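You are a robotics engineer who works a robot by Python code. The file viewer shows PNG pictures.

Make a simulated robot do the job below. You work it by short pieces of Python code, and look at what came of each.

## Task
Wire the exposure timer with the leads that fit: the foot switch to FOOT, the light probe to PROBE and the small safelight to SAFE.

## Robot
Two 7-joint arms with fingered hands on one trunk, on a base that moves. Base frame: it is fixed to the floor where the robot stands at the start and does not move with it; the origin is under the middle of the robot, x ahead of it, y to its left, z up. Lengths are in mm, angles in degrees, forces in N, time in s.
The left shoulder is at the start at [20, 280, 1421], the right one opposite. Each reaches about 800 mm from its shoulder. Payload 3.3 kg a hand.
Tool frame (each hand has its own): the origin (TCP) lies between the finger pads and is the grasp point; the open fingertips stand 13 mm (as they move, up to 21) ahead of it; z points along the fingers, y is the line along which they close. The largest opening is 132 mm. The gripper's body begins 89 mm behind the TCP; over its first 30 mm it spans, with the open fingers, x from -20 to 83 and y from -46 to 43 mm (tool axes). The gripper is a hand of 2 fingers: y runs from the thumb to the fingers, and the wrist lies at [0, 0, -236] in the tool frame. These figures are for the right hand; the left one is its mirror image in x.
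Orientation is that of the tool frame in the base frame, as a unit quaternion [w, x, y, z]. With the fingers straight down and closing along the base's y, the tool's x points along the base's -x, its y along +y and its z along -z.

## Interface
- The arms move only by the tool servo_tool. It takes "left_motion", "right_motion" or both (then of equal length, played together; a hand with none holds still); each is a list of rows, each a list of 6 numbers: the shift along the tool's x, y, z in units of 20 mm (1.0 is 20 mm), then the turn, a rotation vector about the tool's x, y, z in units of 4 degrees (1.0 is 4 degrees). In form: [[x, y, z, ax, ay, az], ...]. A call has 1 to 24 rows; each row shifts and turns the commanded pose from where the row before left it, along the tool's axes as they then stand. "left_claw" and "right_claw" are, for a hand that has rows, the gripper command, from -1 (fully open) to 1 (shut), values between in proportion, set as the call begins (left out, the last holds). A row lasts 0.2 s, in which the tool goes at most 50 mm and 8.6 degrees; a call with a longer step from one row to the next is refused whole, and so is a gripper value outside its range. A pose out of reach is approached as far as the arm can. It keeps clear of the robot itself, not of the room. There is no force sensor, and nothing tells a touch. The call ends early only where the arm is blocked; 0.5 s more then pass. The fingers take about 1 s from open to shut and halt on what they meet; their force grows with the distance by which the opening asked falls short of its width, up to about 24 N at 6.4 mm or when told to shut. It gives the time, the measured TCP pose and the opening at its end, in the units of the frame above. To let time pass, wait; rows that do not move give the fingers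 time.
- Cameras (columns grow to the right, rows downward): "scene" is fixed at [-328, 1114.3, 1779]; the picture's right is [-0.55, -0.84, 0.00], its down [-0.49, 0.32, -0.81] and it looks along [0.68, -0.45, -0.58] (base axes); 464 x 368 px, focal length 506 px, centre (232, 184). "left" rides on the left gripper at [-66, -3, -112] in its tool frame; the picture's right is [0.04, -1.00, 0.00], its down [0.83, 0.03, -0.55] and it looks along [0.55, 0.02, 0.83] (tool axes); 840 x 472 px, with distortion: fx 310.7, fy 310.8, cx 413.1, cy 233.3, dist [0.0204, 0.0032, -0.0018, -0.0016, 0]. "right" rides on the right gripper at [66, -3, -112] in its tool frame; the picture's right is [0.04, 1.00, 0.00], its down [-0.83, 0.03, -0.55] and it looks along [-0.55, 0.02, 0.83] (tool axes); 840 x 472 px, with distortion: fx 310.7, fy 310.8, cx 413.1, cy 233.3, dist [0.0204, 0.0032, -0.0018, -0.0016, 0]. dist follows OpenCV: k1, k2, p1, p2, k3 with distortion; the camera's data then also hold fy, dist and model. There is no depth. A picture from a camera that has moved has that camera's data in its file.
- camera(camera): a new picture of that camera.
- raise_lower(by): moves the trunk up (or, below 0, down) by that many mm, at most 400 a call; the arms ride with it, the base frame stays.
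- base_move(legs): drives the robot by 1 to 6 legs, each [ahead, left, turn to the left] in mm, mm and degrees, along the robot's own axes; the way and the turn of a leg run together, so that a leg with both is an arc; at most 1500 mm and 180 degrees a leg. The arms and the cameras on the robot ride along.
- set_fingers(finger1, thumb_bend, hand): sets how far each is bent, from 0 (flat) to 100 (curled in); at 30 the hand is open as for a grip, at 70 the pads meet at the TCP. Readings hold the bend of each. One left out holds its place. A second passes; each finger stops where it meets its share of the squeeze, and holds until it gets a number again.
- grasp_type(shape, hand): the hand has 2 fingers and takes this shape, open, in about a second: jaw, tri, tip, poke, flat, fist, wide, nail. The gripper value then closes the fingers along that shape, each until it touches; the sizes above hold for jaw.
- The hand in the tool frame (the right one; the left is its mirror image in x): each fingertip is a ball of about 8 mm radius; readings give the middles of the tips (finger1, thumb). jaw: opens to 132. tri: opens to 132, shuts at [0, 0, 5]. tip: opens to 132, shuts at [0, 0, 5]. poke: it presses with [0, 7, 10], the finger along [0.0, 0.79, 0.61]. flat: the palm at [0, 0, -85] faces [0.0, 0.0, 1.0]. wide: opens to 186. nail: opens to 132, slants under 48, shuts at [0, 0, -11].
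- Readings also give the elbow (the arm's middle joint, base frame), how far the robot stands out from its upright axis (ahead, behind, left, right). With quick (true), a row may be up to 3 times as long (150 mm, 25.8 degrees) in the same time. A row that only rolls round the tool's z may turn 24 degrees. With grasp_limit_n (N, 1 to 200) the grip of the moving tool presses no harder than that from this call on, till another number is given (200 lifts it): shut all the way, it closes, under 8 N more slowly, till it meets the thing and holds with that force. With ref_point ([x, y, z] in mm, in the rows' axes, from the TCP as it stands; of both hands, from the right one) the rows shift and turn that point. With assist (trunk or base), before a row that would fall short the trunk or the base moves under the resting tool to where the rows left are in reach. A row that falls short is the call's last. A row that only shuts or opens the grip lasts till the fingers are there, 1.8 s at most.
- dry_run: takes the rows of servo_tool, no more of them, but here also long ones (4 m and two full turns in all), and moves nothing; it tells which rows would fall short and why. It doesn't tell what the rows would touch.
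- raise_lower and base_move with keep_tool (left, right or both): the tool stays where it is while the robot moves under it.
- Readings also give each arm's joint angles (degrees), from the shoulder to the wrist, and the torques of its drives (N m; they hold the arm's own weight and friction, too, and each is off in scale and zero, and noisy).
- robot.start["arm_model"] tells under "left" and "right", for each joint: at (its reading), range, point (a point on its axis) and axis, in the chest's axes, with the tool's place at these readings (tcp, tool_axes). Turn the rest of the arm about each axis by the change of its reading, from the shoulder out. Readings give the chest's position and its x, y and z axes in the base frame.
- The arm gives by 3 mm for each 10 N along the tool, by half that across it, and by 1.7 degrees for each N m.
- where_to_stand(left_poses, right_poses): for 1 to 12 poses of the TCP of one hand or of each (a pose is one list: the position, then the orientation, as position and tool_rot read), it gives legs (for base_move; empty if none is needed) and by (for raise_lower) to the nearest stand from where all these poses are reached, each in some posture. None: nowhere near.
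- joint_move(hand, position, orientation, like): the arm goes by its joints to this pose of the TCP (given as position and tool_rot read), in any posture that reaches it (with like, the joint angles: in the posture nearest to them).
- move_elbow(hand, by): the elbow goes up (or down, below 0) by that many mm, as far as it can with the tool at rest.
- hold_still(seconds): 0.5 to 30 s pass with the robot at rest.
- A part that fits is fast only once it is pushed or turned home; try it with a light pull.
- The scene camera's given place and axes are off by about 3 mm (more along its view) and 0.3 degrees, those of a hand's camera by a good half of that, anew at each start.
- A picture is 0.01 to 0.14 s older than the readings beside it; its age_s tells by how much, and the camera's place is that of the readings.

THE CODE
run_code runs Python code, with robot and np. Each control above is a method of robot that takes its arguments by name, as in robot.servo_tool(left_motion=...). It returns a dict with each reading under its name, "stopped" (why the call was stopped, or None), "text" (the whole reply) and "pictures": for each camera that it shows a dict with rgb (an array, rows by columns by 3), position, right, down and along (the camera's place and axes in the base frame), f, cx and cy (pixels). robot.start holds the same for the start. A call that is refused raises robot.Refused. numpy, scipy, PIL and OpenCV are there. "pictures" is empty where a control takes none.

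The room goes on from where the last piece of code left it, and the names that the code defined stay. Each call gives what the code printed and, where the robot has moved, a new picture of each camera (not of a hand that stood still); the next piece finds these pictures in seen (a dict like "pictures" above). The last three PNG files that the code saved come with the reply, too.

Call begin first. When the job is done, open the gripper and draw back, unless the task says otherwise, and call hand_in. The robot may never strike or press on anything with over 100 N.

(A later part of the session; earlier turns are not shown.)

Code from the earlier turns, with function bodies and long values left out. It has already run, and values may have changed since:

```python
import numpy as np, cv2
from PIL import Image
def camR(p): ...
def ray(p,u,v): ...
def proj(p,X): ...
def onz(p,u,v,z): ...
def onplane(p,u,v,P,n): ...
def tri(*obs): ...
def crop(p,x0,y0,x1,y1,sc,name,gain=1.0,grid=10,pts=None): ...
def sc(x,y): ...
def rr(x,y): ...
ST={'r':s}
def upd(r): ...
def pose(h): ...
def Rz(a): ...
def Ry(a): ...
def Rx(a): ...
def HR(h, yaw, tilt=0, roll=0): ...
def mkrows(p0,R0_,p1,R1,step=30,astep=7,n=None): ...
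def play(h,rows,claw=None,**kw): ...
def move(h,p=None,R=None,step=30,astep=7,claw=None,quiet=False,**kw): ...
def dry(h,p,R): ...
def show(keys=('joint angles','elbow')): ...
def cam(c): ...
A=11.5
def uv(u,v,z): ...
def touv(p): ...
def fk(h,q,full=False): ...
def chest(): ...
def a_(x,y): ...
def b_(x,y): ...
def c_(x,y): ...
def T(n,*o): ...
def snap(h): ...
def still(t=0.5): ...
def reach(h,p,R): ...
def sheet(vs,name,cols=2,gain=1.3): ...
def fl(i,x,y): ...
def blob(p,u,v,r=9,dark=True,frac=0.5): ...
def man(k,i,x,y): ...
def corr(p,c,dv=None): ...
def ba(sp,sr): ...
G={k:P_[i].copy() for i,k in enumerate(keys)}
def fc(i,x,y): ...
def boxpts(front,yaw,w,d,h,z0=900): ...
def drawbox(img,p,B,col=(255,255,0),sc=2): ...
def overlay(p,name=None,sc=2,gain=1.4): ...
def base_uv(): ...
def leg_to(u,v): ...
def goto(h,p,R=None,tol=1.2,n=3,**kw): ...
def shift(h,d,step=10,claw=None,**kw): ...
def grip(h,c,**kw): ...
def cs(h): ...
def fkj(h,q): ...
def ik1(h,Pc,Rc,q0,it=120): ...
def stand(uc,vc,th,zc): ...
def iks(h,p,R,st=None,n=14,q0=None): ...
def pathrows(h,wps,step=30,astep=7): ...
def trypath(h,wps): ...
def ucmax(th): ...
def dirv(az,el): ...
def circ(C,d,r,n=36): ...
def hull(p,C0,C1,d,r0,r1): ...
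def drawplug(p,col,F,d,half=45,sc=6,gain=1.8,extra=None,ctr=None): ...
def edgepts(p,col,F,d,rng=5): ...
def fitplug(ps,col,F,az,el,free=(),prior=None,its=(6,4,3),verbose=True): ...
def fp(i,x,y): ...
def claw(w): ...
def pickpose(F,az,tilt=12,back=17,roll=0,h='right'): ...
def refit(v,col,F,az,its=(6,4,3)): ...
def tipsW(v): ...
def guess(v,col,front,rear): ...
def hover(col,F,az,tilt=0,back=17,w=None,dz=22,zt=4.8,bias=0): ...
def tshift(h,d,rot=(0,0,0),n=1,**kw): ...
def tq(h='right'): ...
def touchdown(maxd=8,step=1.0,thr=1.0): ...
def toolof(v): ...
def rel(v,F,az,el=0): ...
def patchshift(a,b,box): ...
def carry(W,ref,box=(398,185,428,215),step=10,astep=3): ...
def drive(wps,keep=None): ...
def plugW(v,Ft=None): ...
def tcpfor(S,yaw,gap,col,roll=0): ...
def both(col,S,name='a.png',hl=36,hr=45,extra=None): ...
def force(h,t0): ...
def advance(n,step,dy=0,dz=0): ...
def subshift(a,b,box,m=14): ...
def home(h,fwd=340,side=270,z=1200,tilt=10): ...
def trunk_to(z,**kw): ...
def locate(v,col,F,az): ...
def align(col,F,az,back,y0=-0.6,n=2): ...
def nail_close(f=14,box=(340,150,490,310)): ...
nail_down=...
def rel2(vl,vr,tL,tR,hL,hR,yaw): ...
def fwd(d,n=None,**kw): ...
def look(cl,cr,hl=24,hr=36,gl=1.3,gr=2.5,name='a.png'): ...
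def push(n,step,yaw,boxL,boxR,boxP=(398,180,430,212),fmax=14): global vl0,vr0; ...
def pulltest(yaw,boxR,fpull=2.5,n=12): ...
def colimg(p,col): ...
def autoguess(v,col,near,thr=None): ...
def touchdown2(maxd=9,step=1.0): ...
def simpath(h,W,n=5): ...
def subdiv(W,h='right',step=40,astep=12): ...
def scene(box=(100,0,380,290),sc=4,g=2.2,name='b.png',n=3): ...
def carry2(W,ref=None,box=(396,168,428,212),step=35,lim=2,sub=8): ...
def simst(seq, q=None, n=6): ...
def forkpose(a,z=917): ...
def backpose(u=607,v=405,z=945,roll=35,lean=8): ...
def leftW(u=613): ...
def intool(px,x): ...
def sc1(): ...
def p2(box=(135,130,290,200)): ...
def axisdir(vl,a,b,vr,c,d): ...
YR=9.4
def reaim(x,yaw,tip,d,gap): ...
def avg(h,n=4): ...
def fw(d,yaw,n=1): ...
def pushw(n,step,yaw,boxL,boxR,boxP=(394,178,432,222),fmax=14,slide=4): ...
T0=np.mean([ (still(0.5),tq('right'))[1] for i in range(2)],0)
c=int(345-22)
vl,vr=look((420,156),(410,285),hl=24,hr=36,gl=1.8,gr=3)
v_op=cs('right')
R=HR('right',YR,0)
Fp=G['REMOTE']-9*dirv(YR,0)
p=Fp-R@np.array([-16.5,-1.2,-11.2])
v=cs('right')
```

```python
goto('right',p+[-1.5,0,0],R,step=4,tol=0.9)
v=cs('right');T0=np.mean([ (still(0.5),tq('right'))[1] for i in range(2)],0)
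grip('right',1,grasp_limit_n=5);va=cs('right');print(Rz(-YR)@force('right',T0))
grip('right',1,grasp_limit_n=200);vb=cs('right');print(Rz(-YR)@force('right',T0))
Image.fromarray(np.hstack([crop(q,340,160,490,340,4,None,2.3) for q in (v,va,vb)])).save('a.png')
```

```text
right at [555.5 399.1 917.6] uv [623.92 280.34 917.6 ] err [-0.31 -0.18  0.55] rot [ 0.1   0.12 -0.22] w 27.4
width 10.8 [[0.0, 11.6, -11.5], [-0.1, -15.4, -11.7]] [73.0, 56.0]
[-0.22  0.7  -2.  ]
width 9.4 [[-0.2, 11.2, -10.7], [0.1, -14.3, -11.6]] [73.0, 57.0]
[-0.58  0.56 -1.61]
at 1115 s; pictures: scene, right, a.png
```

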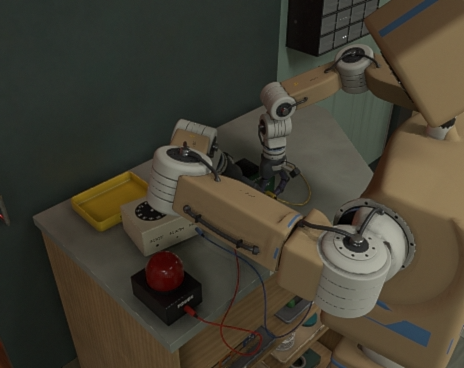

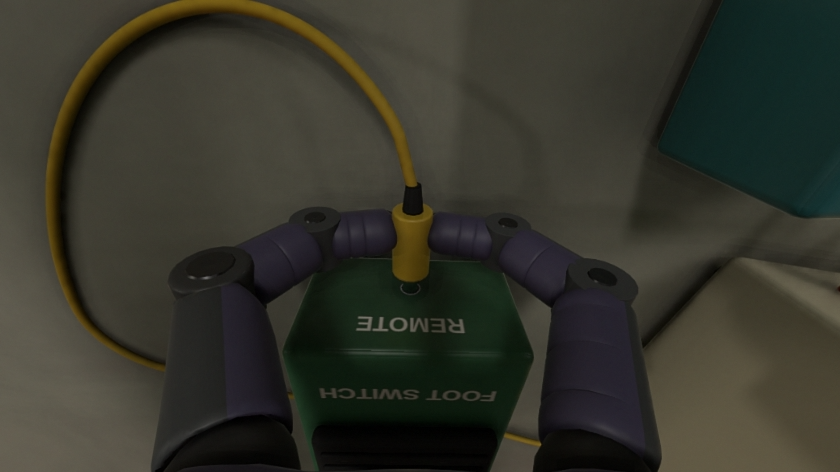

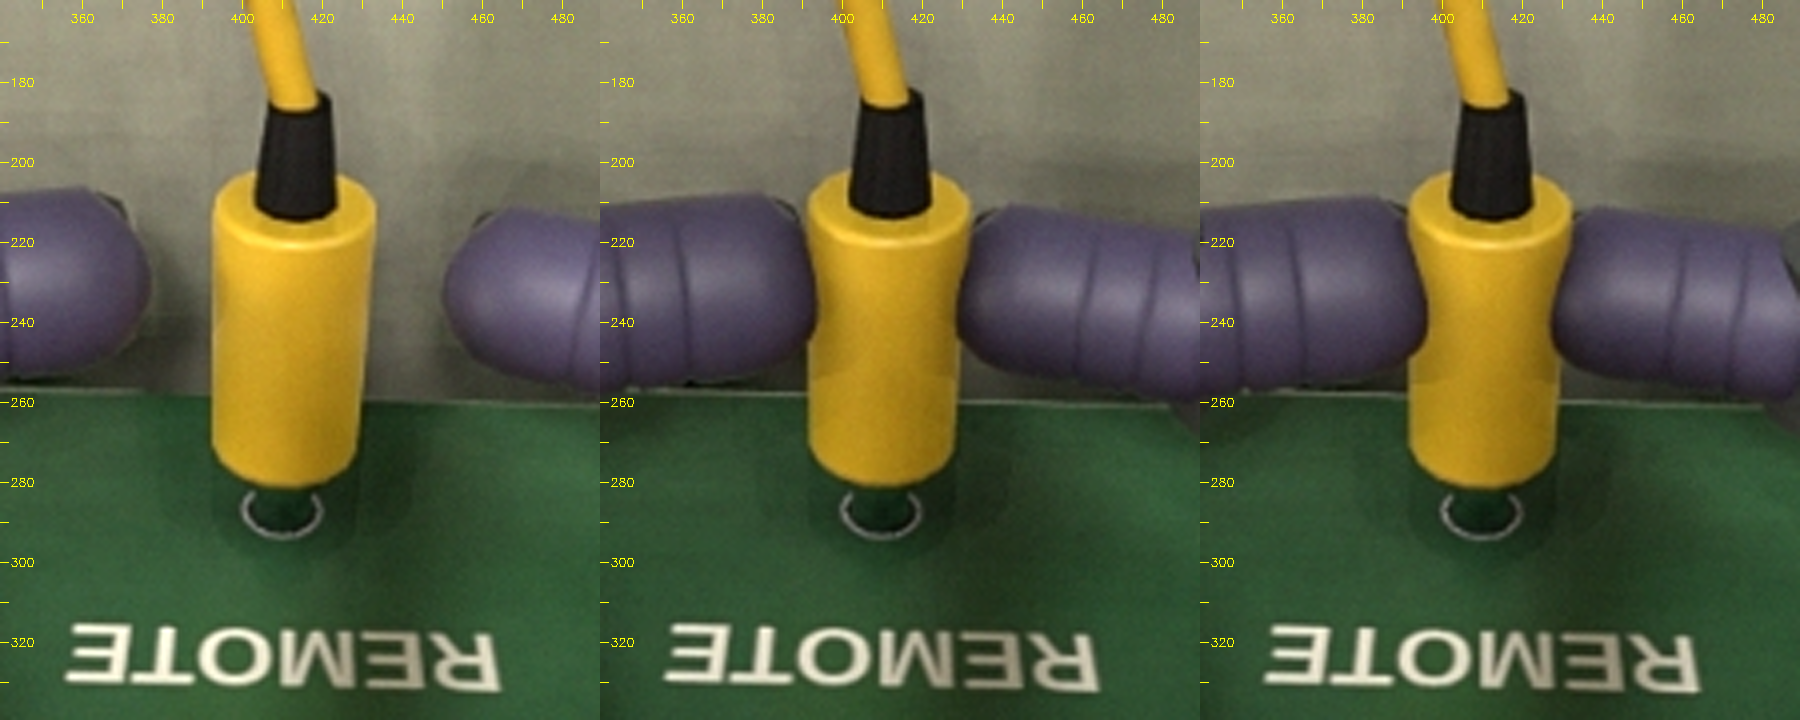

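```python
vl0,vr0=cs('left'),cs('right')
pushw(11,2,YR,(470,90,600,175),(350,310,470,338),fmax=15)
print(pose('right')[0],ST['r']['right_joint angles'])
vl,vr=look((440,140),(410,285),hl=36,hr=36,gl=1.8,gr=3)
```

```text
F [-3.7  0.7 -1.3] box(L) [ 0.34 -0.28  1.  ] label(R) [ 0.3  -0.49  0.97] plug [ 0.35 -0.51  0.99]
F [-8.1  0.5 -0.7] box(L) [ 0.45 -0.2   1.  ] label(R) [ 0.17 -0.88  0.99] plug [ 0.42 -1.21  0.99]
F [-7.4 -0.1 -2.5] box(L) [0.14 0.12 1.  ] label(R) [-0.72 -6.37  0.96] plug [ 0.67 -1.21  0.99]
F [-7.1  0.3 -1.4] box(L) [0.1  0.02 1.  ] label(R) [ 0.01 -9.38  0.94] plug [ 0.56 -1.19  0.99]
F [-8.5  0.4 -1.8] box(L) [ 0.29 -0.08  1.  ] label(R) [  0.08 -12.86   0.94] plug [ 0.62 -1.6   0.99]
F [-7.  -0.1 -2. ] box(L) [ 0.23 -0.05  1.  ] label(R) [ -0.83 -18.08   0.87] plug [ 0.76 -1.23  0.99]
F [-9.  -0.  -1.8] box(L) [ 0.63 -0.34  0.99] label(R) [ -0.47 -20.67   0.81] plug [ 0.7  -1.74  0.99]
F [-12.3  -0.1  -0.6] box(L) [ 0.82 -0.47  0.99] label(R) [ -0.52 -21.     0.81] plug [ 0.78 -2.3   0.99]
F [-13.4  -0.   -0.1] box(L) [ 1.84 -0.01  0.99] label(R) [ -0.75 -21.04   0.81] plug [ 0.83 -2.62  0.99]
F [-13.3   0.4  -0.6] box(L) [3.77 0.86 0.99] label(R) [ -0.58 -20.93   0.8 ] plug [ 0.84 -2.7   0.99]
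F [-8.7  1.  -2.7] box(L) [7.11 1.26 0.97] label(R) [ -0.23 -21.2    0.82] plug [ 0.77 -2.47  0.99]
[573.  401.5 916. ] [90.7, 16.3, -116.1, 64.0, -66.6, 11.7, 61.1]
at 1122 s; pictures: scene, right, a.png
```

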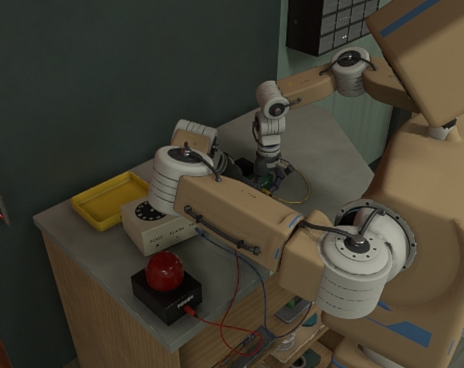

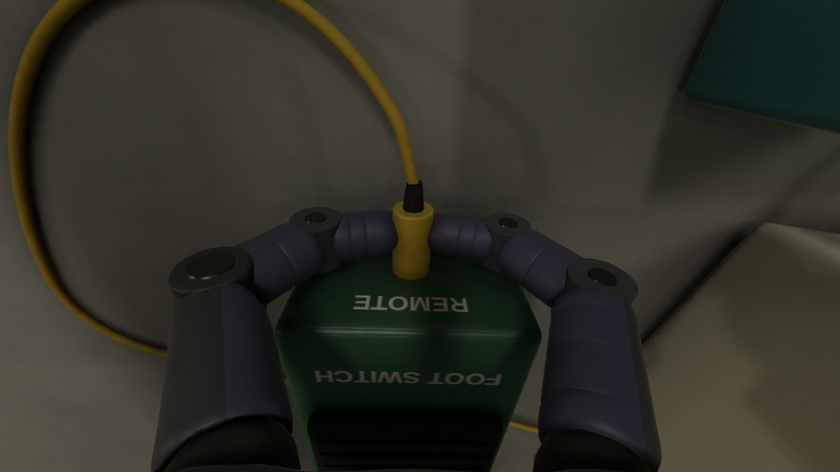

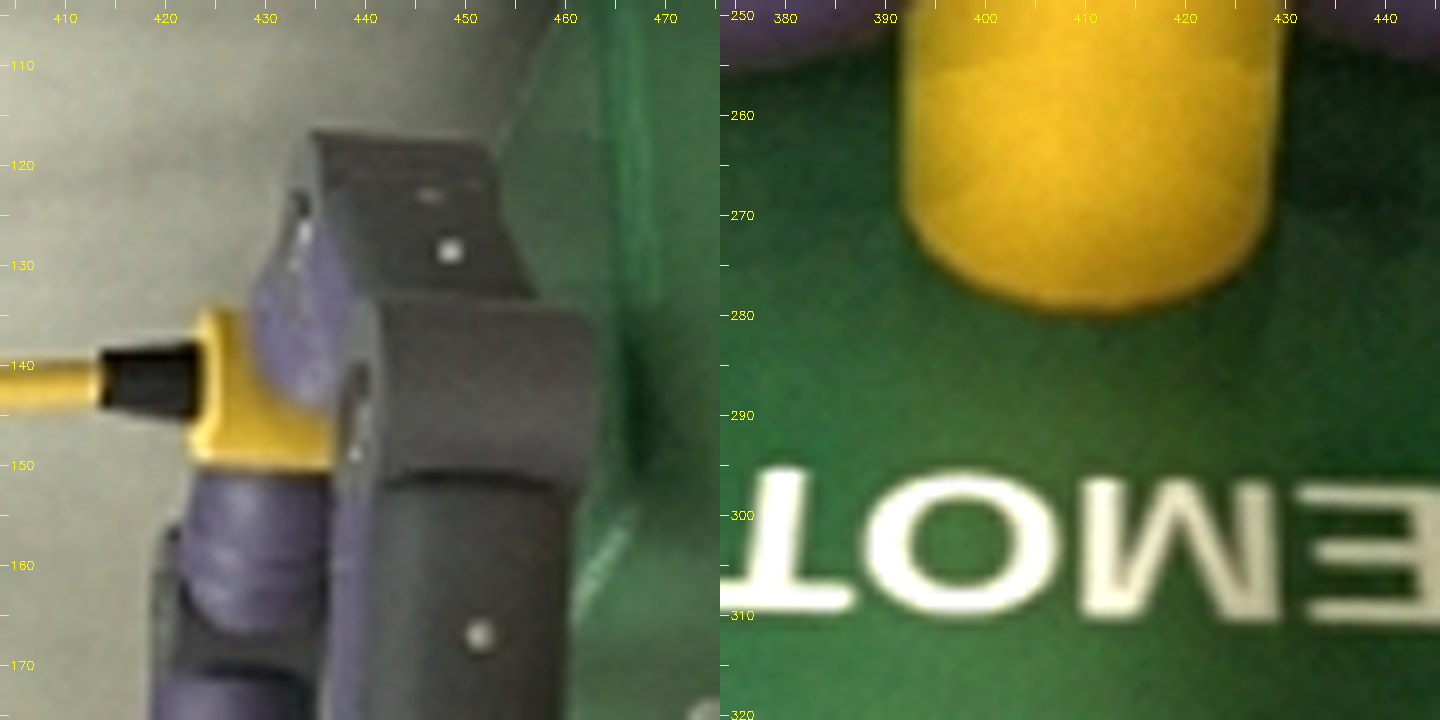

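```python
pulltest(YR,(350,290,470,316),fpull=2.5,n=10)
fw([1.0,0,0],YR);print(Rz(-YR)@force('right',T0))
grip('right',claw(27));va=cs('right')
shift('right',[-3,0,20],step=3);shift('right',uv(-10,0,80),step=10)
shift('left',uv(35,0,0),step=8);vl=cs('left');c=proj(vl,G['REMOTE']+6*dirv(YR,0))[0]
Image.fromarray(np.hstack([crop(va,330,160,490,320,4,None,2.3),crop(vl,c[0]-50,c[1]-40,c[0]+30,c[1]+40,8,None,1.6)[:640]])).save('a.png')
```

```text
F [-6.   1.1 -4.1] label [-0.02  0.17  1.  ]
  F [-3.9 -0.1 -5.3] label [-0.19  0.28  0.99]
  F [-1.3 -0.7 -2.4] label [-0.2   0.89  0.99]
  F [ 2.8 -0.2 -5.2] label [-0.56  0.65  0.97]
[-1.13  0.15 -1.23]
width 27.5 [[0.1, 21.6, -10.6], [0.0, -23.7, -10.8]] [67.0, 51.0]
right shift asked [-3.  0. 20.] got [-1.7 -1.5 20.3] at [572.1 401.3 936.9] w 28.1
right shift asked [-9.8  -1.99 80.  ] got [-11.   -2.2  79. ] at [ 561.1  399.1 1015.9] w 28.1
left shift asked [34.3   6.98  0.  ] got [32.6  7.3 -0.2] at [ 537.8  542.8 1052.1] w 70.6
at 1131 s; pictures: scene, right, left, a.png
```

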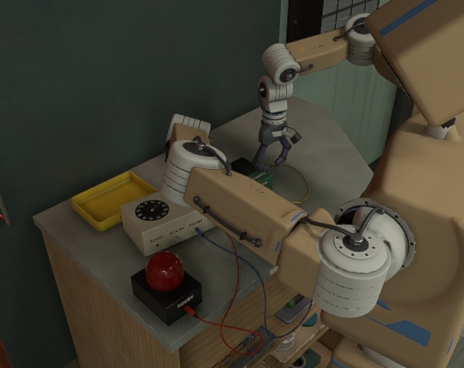

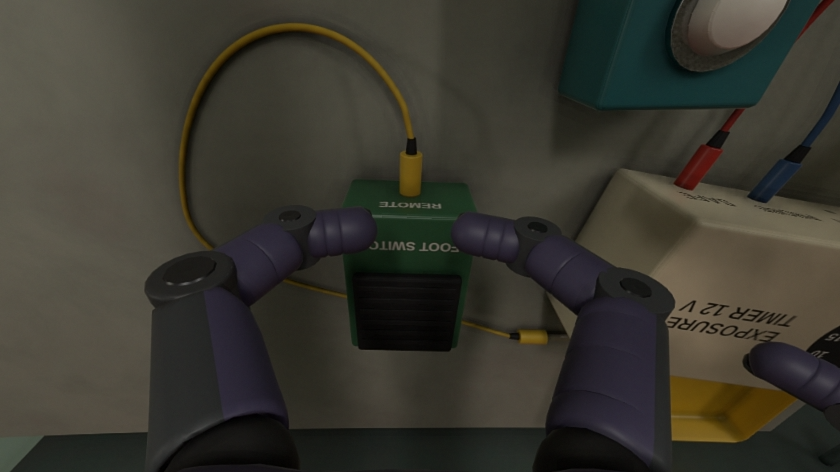

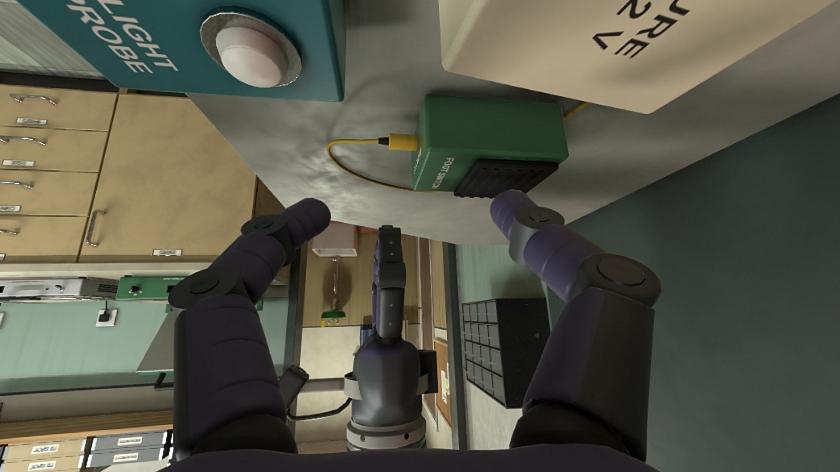

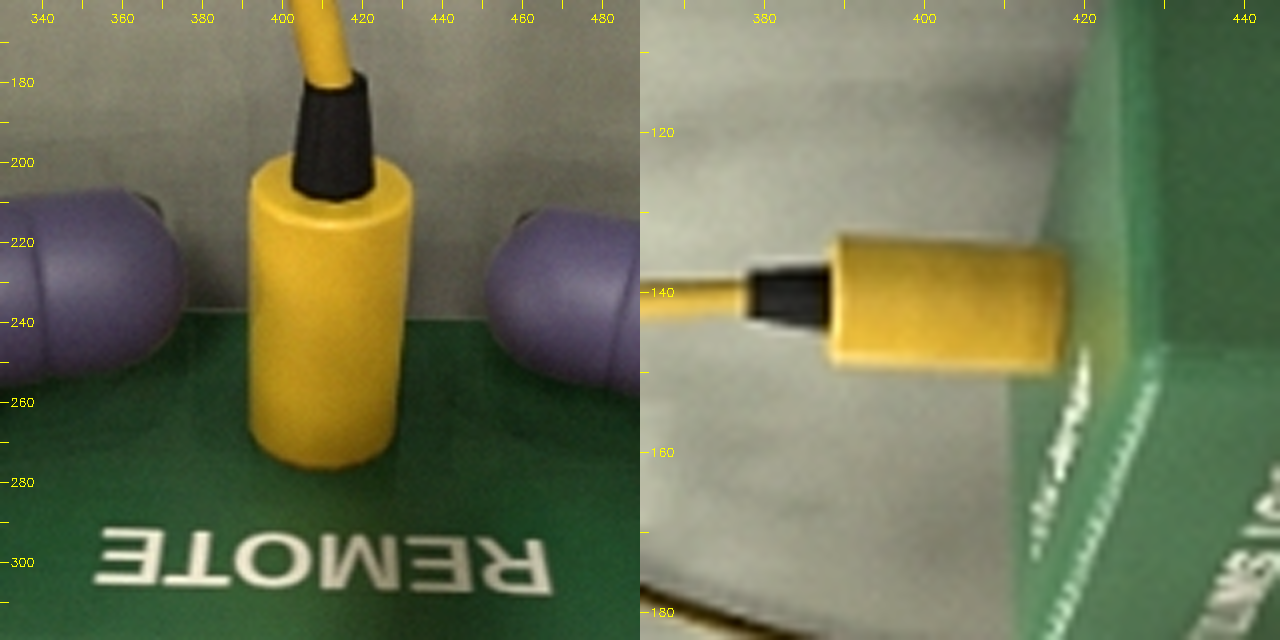

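```python
v=cs('right');F,az=guess(v,'yel',(547,337.5),(520,336.5));print(touv(F),az-A);F2,az2=F,az
move('left',uv(560,520,1130),HR('left',A-55,30),step=20,astep=6);shift('right',[0,0,70],step=15)
drive([(20,430,9)]);trunk_to(1415)
home('left',z=1270);home('right',z=1270)
drive([(-10,180,9),(-10,180,89),(120,185,89),(168,185,89)])
R=HR('right',A+88,0)
W=[(uv(580,500,1110),R),(uv(700,460,1050),R),(uv(820,400,1030),R),(F2+uv(0,-16,85),R)]
if trypath('right',W): play('right',pathrows('right',W,step=20,astep=6))
show();v=cs('right')
F2,az2,E=locate(v,'yel',F2,az2)
Image.fromarray(drawplug(v,'yel',F2,dirv(az2,0),90,4,extra=[E])).save('a.png')
```

```text
[840.7  423.25 907.5 ] 86.93402651765618
left at [ 444.   621.4 1128.8] err [-1.09  0.19 -1.2 ] rot err [-0.02  0.05  0.08] w 70.6
right shift asked [ 0.  0. 70.] got [ 0.7  2.1 71.4] at [ 561.5  401.7 1087.7] w 28.1
base [ 19.17 433.28   8.8 ] tool [ 515.41  274.66 1085.7 ] [118.0, 17.3, -122.7, 78.6, -72.0, 30.7, 69.5] 28.1 t 1136.4
every row is in reach
every row is in reach
base [-12.37 184.98   8.8 ] tool [ 368.03  -30.89 1269.5 ] [139.8, 41.5, -115.1, 128.2, -74.0, 24.2, 83.6] 28.1 t 1144.8
base [-11.66 185.96  88.7 ] tool [ 270.85  519.22 1269.5 ] [139.8, 41.5, -115.1, 128.3, -74.0, 24.2, 83.7] 28.1 t 1148.5
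base [121.3  183.91  88.4 ] tool [ 402.05  518.04 1269.  ] [139.8, 41.6, -115.0, 128.3, -74.0, 24.2, 83.7] 28.1 t 1150.5
base [166.15 187.64  88.5 ] tool [ 450.26  519.26 1269.3 ] [139.8, 41.6, -115.0, 128.3, -74.0, 24.2, 83.7] 28.1 t 1152.0
every row is in reach
left [-198.3, 503.6, 1272.2] 70.6 [[141.7, 40.8, -116.8, 127.9, -72.4, 25.2, 83.7], [-347.3, 309.9, 1592.0]]
right [741.9, 566.2, 991.9] 28.1 [[95.5, 81.5, -131.9, 67.2, -55.6, 14.0, -9.8], [668.4, 399.8, 1398.8]]
[125.1, 217.0, 100.0] [128.7, 219.3, 1412.4] [0.001, 0.0035, 1.0] [-697.0, 64.0] [352.0, 307.0, 519.0, 740.0] 1158.7
yel F [739.45 580.01 907.49] uv [840.24 420.95 907.49] az 100.1 el 0.0 [] medres 0.11 [93]
at 1159 s; pictures: scene, right, left, a.png
```

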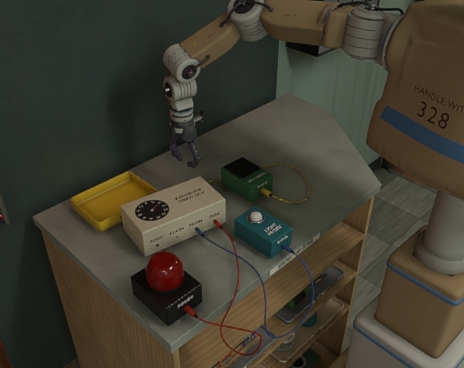

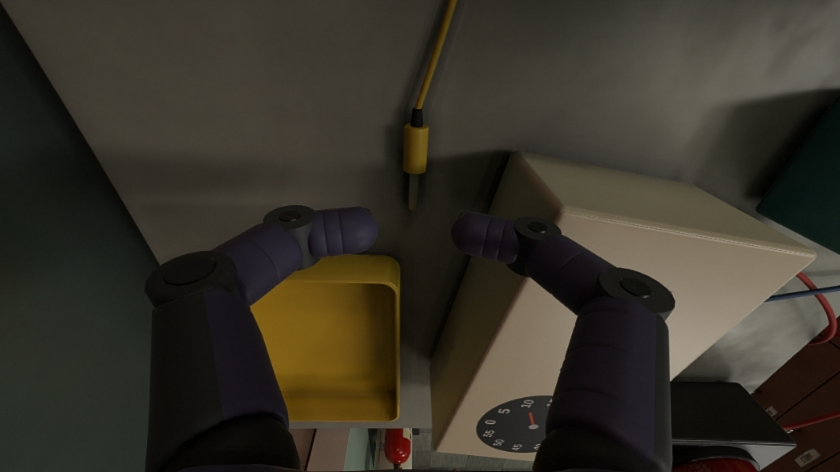

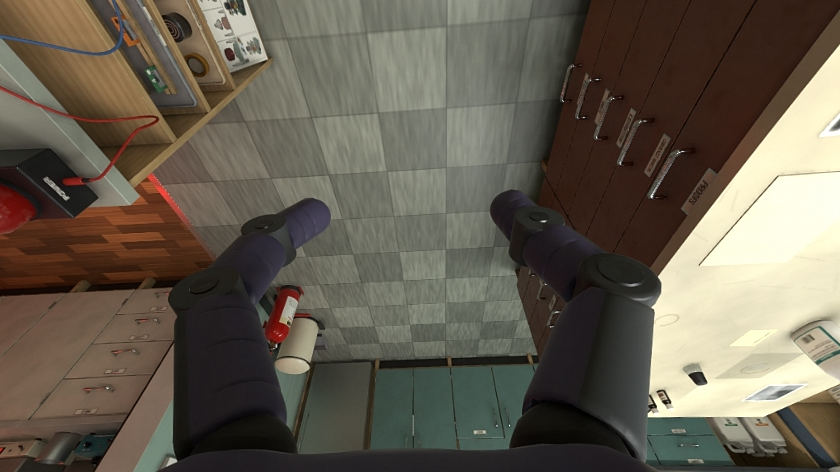

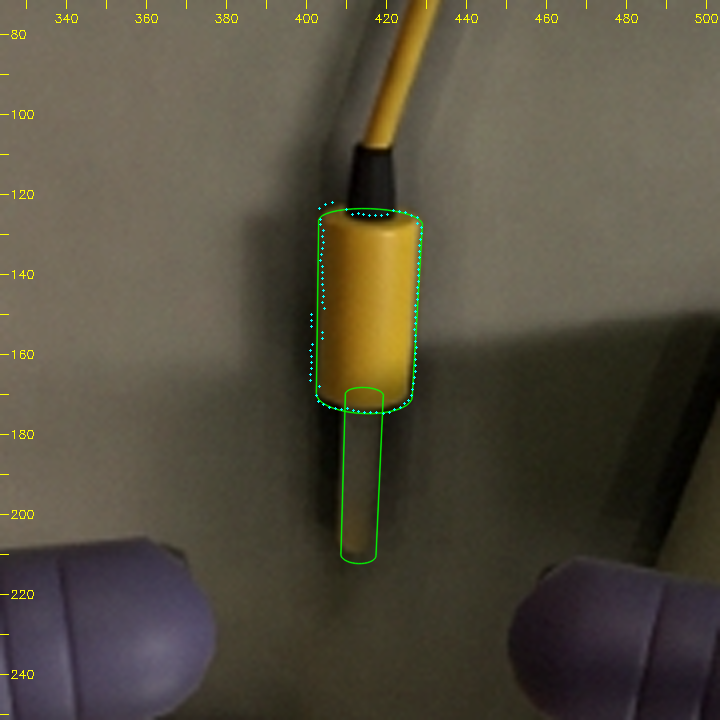

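```python
shift('right',[0,0,25],step=15)
upd(robot.grasp_type(shape='jaw',hand='right'));grip('right',claw(21))
trunk_to(1350,keep_tool='right')
Pt=F2-13*dirv(az2,0);R=HR('right',az2-1.5,0)
goto('right',[Pt[0],Pt[1],938],R,step=10)
v=cs('right');F2,az2,E=locate(v,'yel',F2,az2);Ft,dt=rel(v,F2,az2);print(Ft,dt,ST['r']['right_fingertips'],ST['r']['right_joint angles'])
tshift('right',[Ft[0]+13,Ft[1]+1,8],n=2);tshift('right',[0,0,pose('right')[0][2]-916.5],n=4)
ims=[crop(cs('right'),300,130,500,330,3,None,1.8)]
grip('right',1,grasp_limit_n=6);ims.append(crop(cs('right'),300,130,500,330,3,None,1.8))
shift('right',uv(22,-26,0),step=3);ims.append(crop(cs('right'),300,130,500,330,3,None,1.8))
Image.fromarray(np.hstack(ims)).save('a.png')
```

```text
right shift asked [ 0.  0. 25.] got [ 0.   2.2 26.3] at [ 741.9  568.4 1018.2] w 28.1
width 20.0 [[-0.3, 16.4, 5.2], [-0.2, -17.5, 3.6]] [65.0, 64.0]
right at [741.2 567.6 939. ] uv [839.48 408.43 939.  ] err [-0.53  0.38  1.  ] rot [-0.07 -0.09 -0.03] w 20.1
yel F [740.33 580.66 907.51] uv [841.24 421.41 907.51] az 98.0 el 0.0 [] medres 0.19 [106]
[-11.25  -0.37  30.65] [-1.   -0.01 -0.  ] [[-0.2, 18.4, 4.3], [-0.2, -18.3, 5.6]] [93.7, 82.3, -126.1, 66.8, -59.8, 12.6, -10.7]
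width 12.5 [[-0.4, 13.9, 4.4], [0.2, -12.5, 3.7]] [67.0, 67.0]
right shift asked [ 26.74 -21.09   0.  ] got [ 25.3 -21.7   1.5] at [767.7 544.1 915.8] w 9.8
at 1174 s; pictures: scene, right, left, a.png
```

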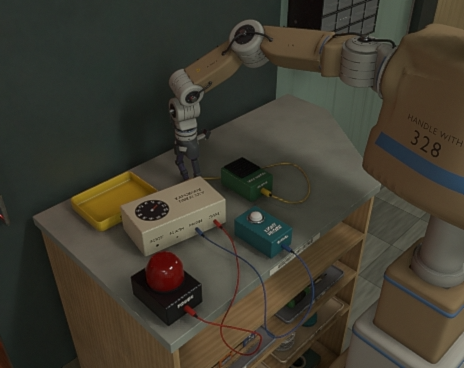

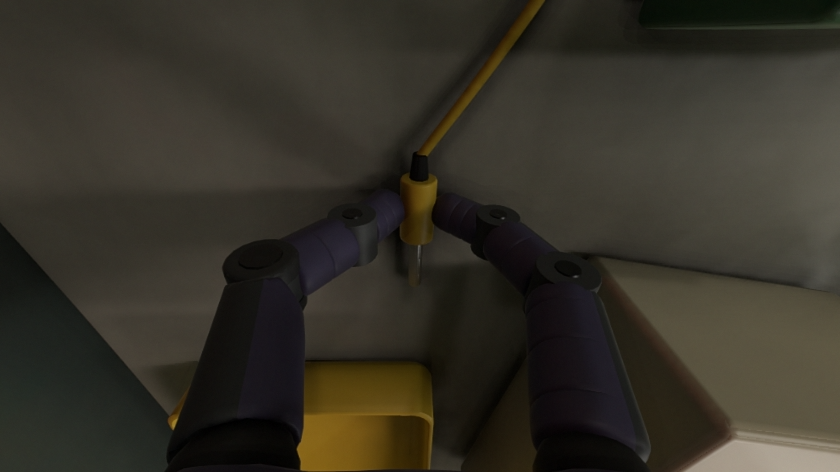

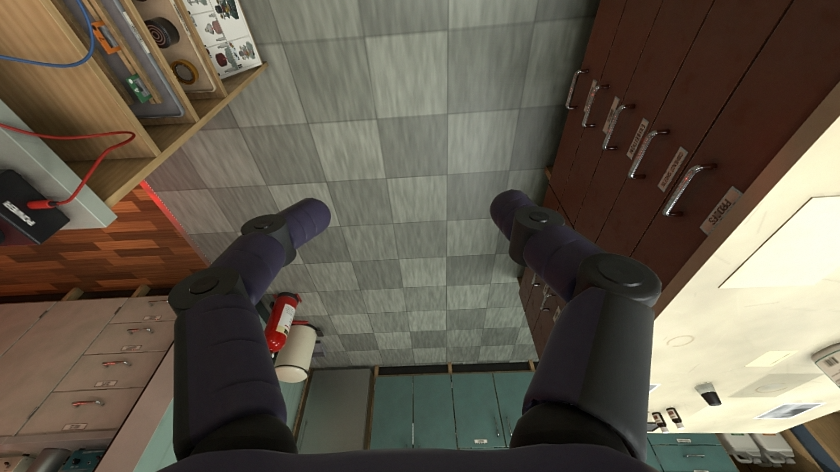

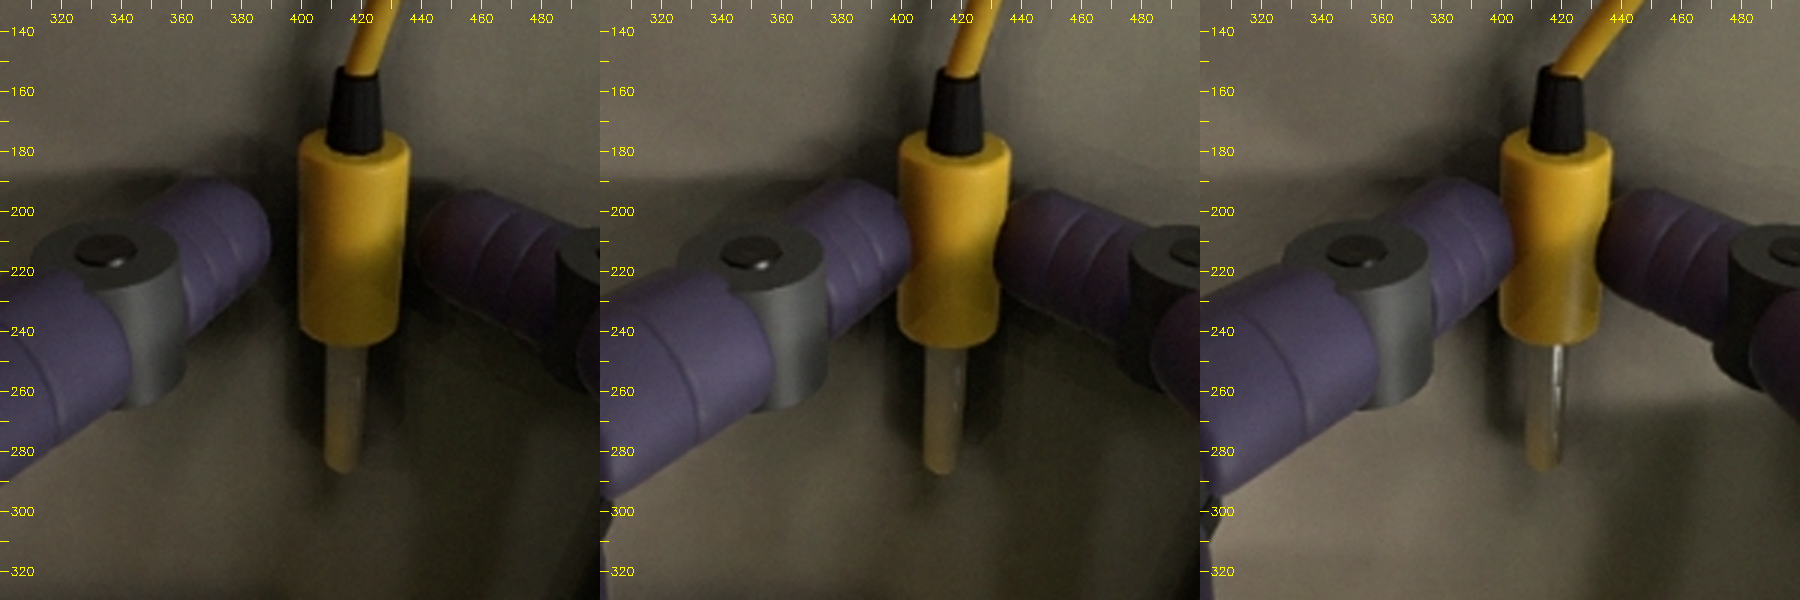

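```python
grip('right',claw(27));still(0.5);shift('right',[0,0,50],step=6)
v=cs('right');F2,az2,E=locate(v,'yel',F2+uv(21,-26,0),az2)
shift('right',uv(0,-60,70),step=15);vtop=cs('right');crop(vtop,300,0,840,300,2,'a.png',2)
upd(robot.grasp_type(shape='nail',hand='right'))
shift('right',uv(0,60,-40),step=15)
v=cs('right');F2,az2,E=locate(v,'yel',F2,az2)
if touv(F2)[0]>856: F2,az2,v,E=nail_down('yel',F2,az2,back=15.5);show()
```

```text
width 27.8 [[-0.3, 22.5, 5.1], [-0.1, -21.8, 5.0]] [62.0, 62.0]
right shift asked [ 0.  0. 50.] got [ 0.3  0.6 50.3] at [767.9 544.8 966.1] w 27.5
yel F [764.35 557.31 907.49] uv [860.11 393.74 907.49] az 98.4 el 0.0 [] medres 0.06 [93]
right shift asked [ 11.96 -58.8   70.  ] got [ 12.1 -59.9  70.2] at [ 780.   484.9 1036.3] w 27.5
right shift asked [-11.96  58.8  -40.  ] got [-13.6  57.4 -40.2] at [766.4 542.4 996.1] w 131.9
yel F [765.19 558.65 907.48] uv [861.21 394.88 907.48] az 98.6 el 0.0 [] medres 0.07 [91]
width 30.0 [[-0.4, 21.7, -10.7], [0.0, -23.7, -11.3]] [67.0, 50.0]
right at [767.6 542.8 915.6] uv [860.41 378.87 915.6 ] err [ 0.1  -0.52 -0.9 ] rot [-0.06 -0.25  0.03] w 29.3
yel F [764.71 558.67 907.45] uv [860.74 395.   907.45] az 97.0 el 0.0 [] medres 0.18 [120]
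   grasp point in tool [1.83 1.48 8.73] yaw -1.5
yel F [763.81 558.32 907.47] uv [859.78 394.83 907.47] az 97.7 el -0.0 [] medres 0.14 [114]
   grasp point in tool [ 0.27 -1.22  8.52] yaw 0.6
yel F [764.81 556.21 907.48] uv [860.35 392.57 907.48] az 98.1 el -0.0 [] medres 0.11 [106]
   grasp point in tool [ 1.79 -1.01 -7.82] yaw 1.0
yel F [764.51 557.31 907.49] uv [860.27 393.71 907.49] az 97.5 el -0.0 [] medres 0.15 [109]
   grasp point in tool [-0.64 -0.64 -7.13] yaw -0.3
  z 899.6 [-0.02  0.02] [0.02 0.01] 29.3
  z 898.4 [-0.07  0.08] [0.13 0.11] 29.3
  z 898.1 [0.17 0.2 ] [0.21 0.16] 29.2
  z 896.8 [4.56 2.33] [-9.06  3.21] 24.3
yel F [770.13 555.99 907.5 ] uv [865.52 391.29 907.5 ] az 82.9 el -0.0 [] medres 0.00 [46]
FT (array([-14.24,  -5.28, -10.98]), array([-0.97, -0.26, -0.  ]))
left [-198.4, 503.1, 1208.4] 70.6 [[131.5, 43.4, -102.2, 127.4, -83.7, 23.6, 82.8], [-359.6, 328.5, 1498.2]]
right [766.3, 539.0, 896.8] 24.3 [[56.4, 82.0, -95.4, 59.2, -53.2, 14.8, -15.4], [670.9, 387.9, 1312.6]]
[125.1, 217.0, 100.0] [128.7, 219.7, 1349.5] [0.0006, 0.0054, 1.0] [-632.0, 129.0] [352.0, 307.0, 523.0, 758.0] 1191.8
at 1192 s; pictures: scene, right, a.png, b.png
```

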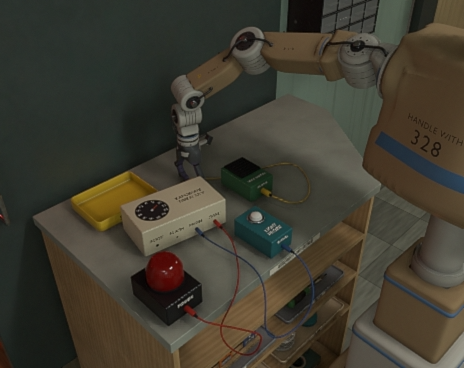

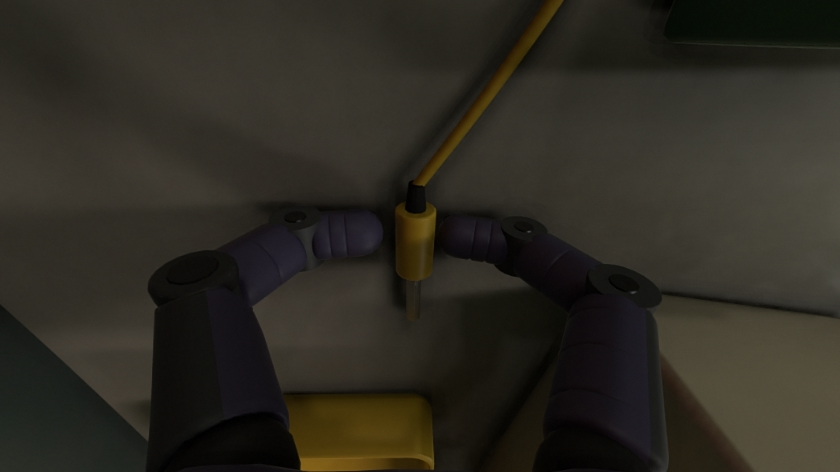

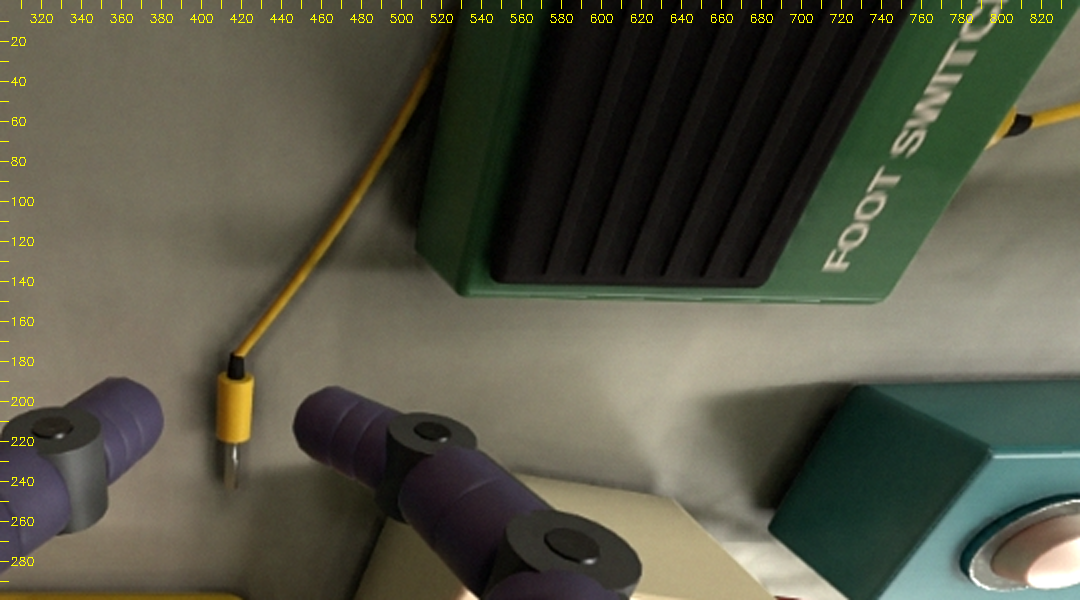

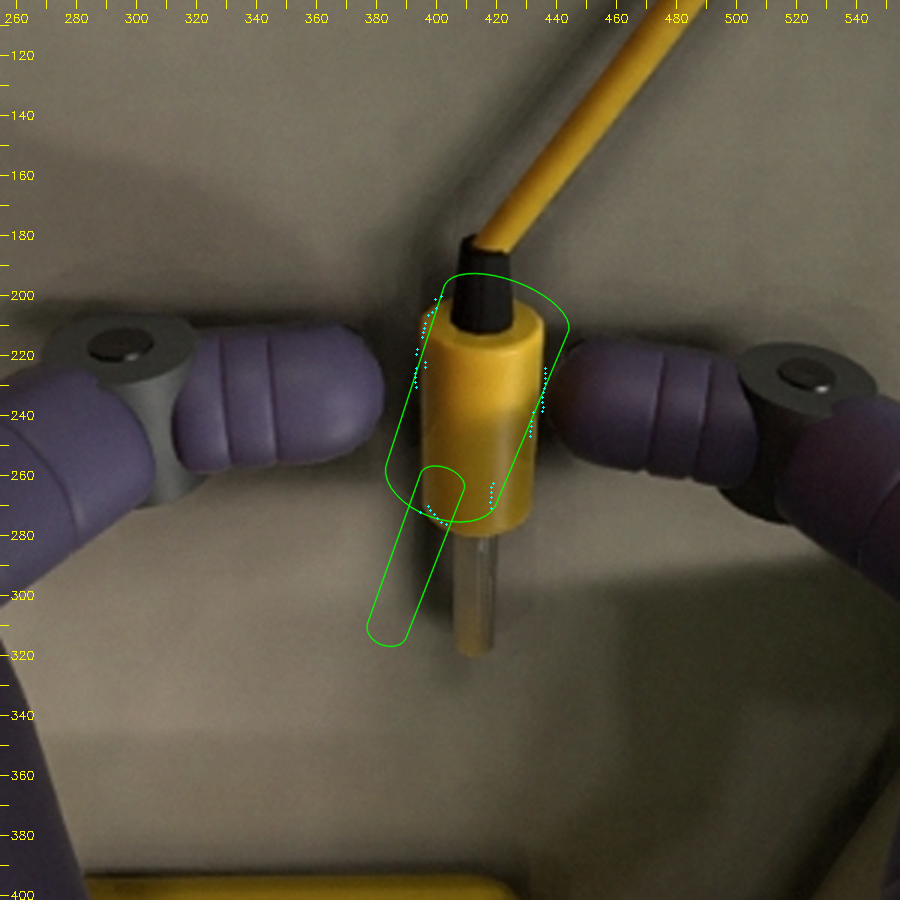

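```python
tshift('right',[0,0,-1.6])
vb=nail_close(14,box=(340,160,490,340))
```

```text
width 11.9 [[-0.1, 12.3, -11.6], [-0.5, -16.6, -11.4]] [73.0, 55.0]
width 9.5 [[0.2, 11.4, -10.7], [0.0, -14.5, -12.1]] [73.0, 56.0]
at 1195 s; pictures: scene, right, a.png
```

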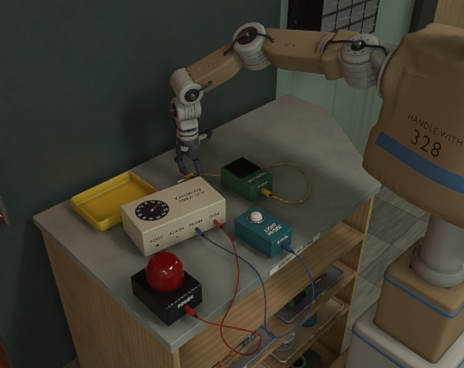

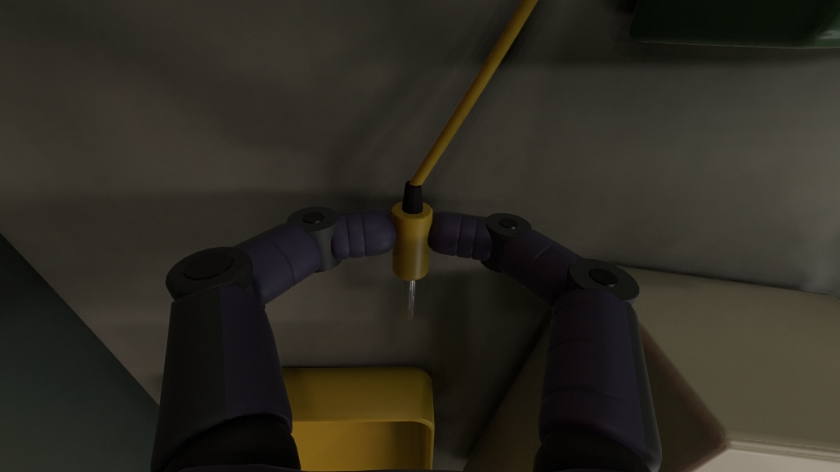

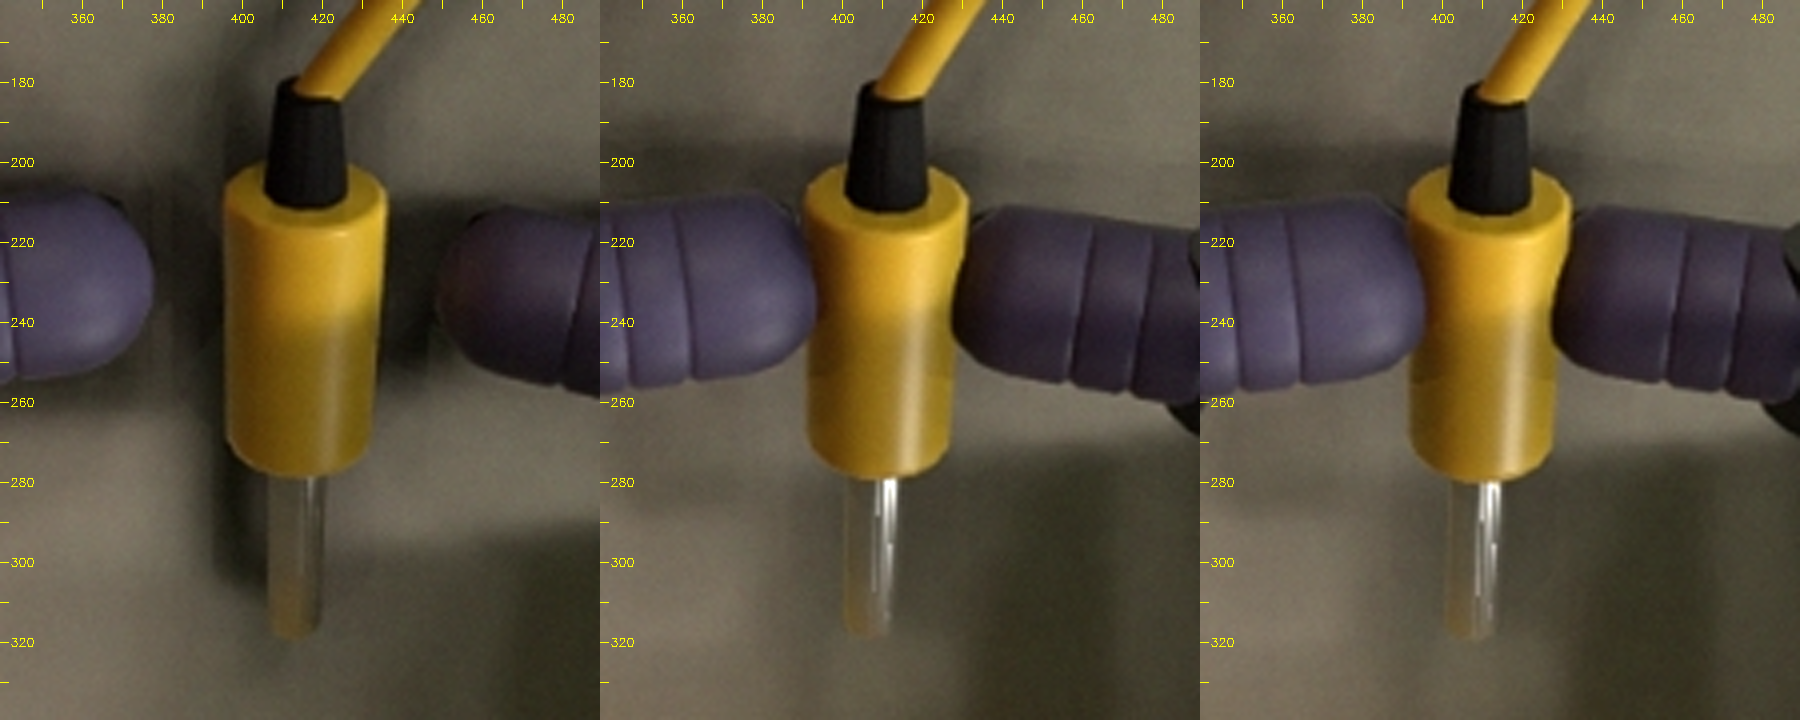

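```python
def sc2(): return crop(cam('scene'),180,110,380,250,3,None,2.4)
p,R=pose('right');vref=cs('right');ims=[]
ok=carry2([(uv(880,335,930),R)],box=(394,178,430,222),step=25)
def chk():
    s=patchshift(vref,cs('right'),(396,196,428,282));print('slip',s,ST['r']['right_width']);return max(abs(s[0]),abs(s[1]))<3
if ok:
    drive([(166,130,89)]);trunk_to(1400);ims.append(sc2());ok=chk()
if ok:
    drive([(140,110,83)]);trunk_to(1470);ims.append(sc2());ok=chk()
if ok:
    drive([(40,120,76)]);ims.append(sc2());ok=chk()
if ok:
    drive([(-80,150,73)]);ims.append(sc2());ok=chk()
Image.fromarray(np.vstack([np.hstack(ims[:2]),np.hstack(ims[-2:])])).save('a.png');show()
```

```text
every row is in reach
[869. 356. 923.] rear 0 1 0.96 tip 0 1 0.94 w 9.4 [ 58.  87. -94.  62. -57.  15. -18.]
[881. 335. 929.] rear 0 0 0.97 tip 0 0 1.0 w 9.4 [ 57.  90. -94.  62. -56.  16. -20.]
base [170.18 125.7   88.5 ] tool [880.88 277.86 929.  ] [57.2, 89.9, -94.3, 62.1, -56.0, 16.5, -20.5] 9.4 t 1199.4
slip (np.int64(1), np.int64(0), 0.92) 9.4
base [137.01 113.16  83.  ] tool [861.6  189.63 981.3 ] [57.1, 90.3, -93.7, 62.5, -56.5, 16.2, -20.6] 9.4 t 1202.7
slip (np.int64(1), np.int64(0), 0.91) 8.9
base [ 43.75 118.25  75.9 ] tool [ 768.32  110.34 1050.8 ] [53.7, 90.7, -89.8, 62.8, -57.1, 16.0, -20.8] 8.9 t 1206.4
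slip (np.int64(1), np.int64(0), 0.96) 8.9
base [-81.56 149.87  73.1 ] tool [ 644.94  103.8  1051.8 ] [53.7, 90.7, -89.8, 62.9, -57.1, 16.0, -20.8] 8.7 t 1208.7
slip (np.int64(0), np.int64(0), 0.93) 8.7
left [-345.3, 495.0, 1330.9] 70.6 [[132.0, 43.2, -102.2, 126.7, -84.0, 24.4, 82.2], [-549.0, 367.9, 1618.6]]
right [611.3, 230.3, 1051.8] 8.7 [[53.7, 90.7, -89.8, 62.9, -57.1, 16.0, -20.8], [461.8, 115.5, 1451.6]]
[-109.8, 130.6, 84.6] [-108.1, 134.8, 1465.9] [0.0016, 0.0017, 1.0] [-749.0, 12.0] [352.0, 309.0, 522.0, 777.0] 1208.7
at 1209 s; pictures: scene, right, left, a.png
```

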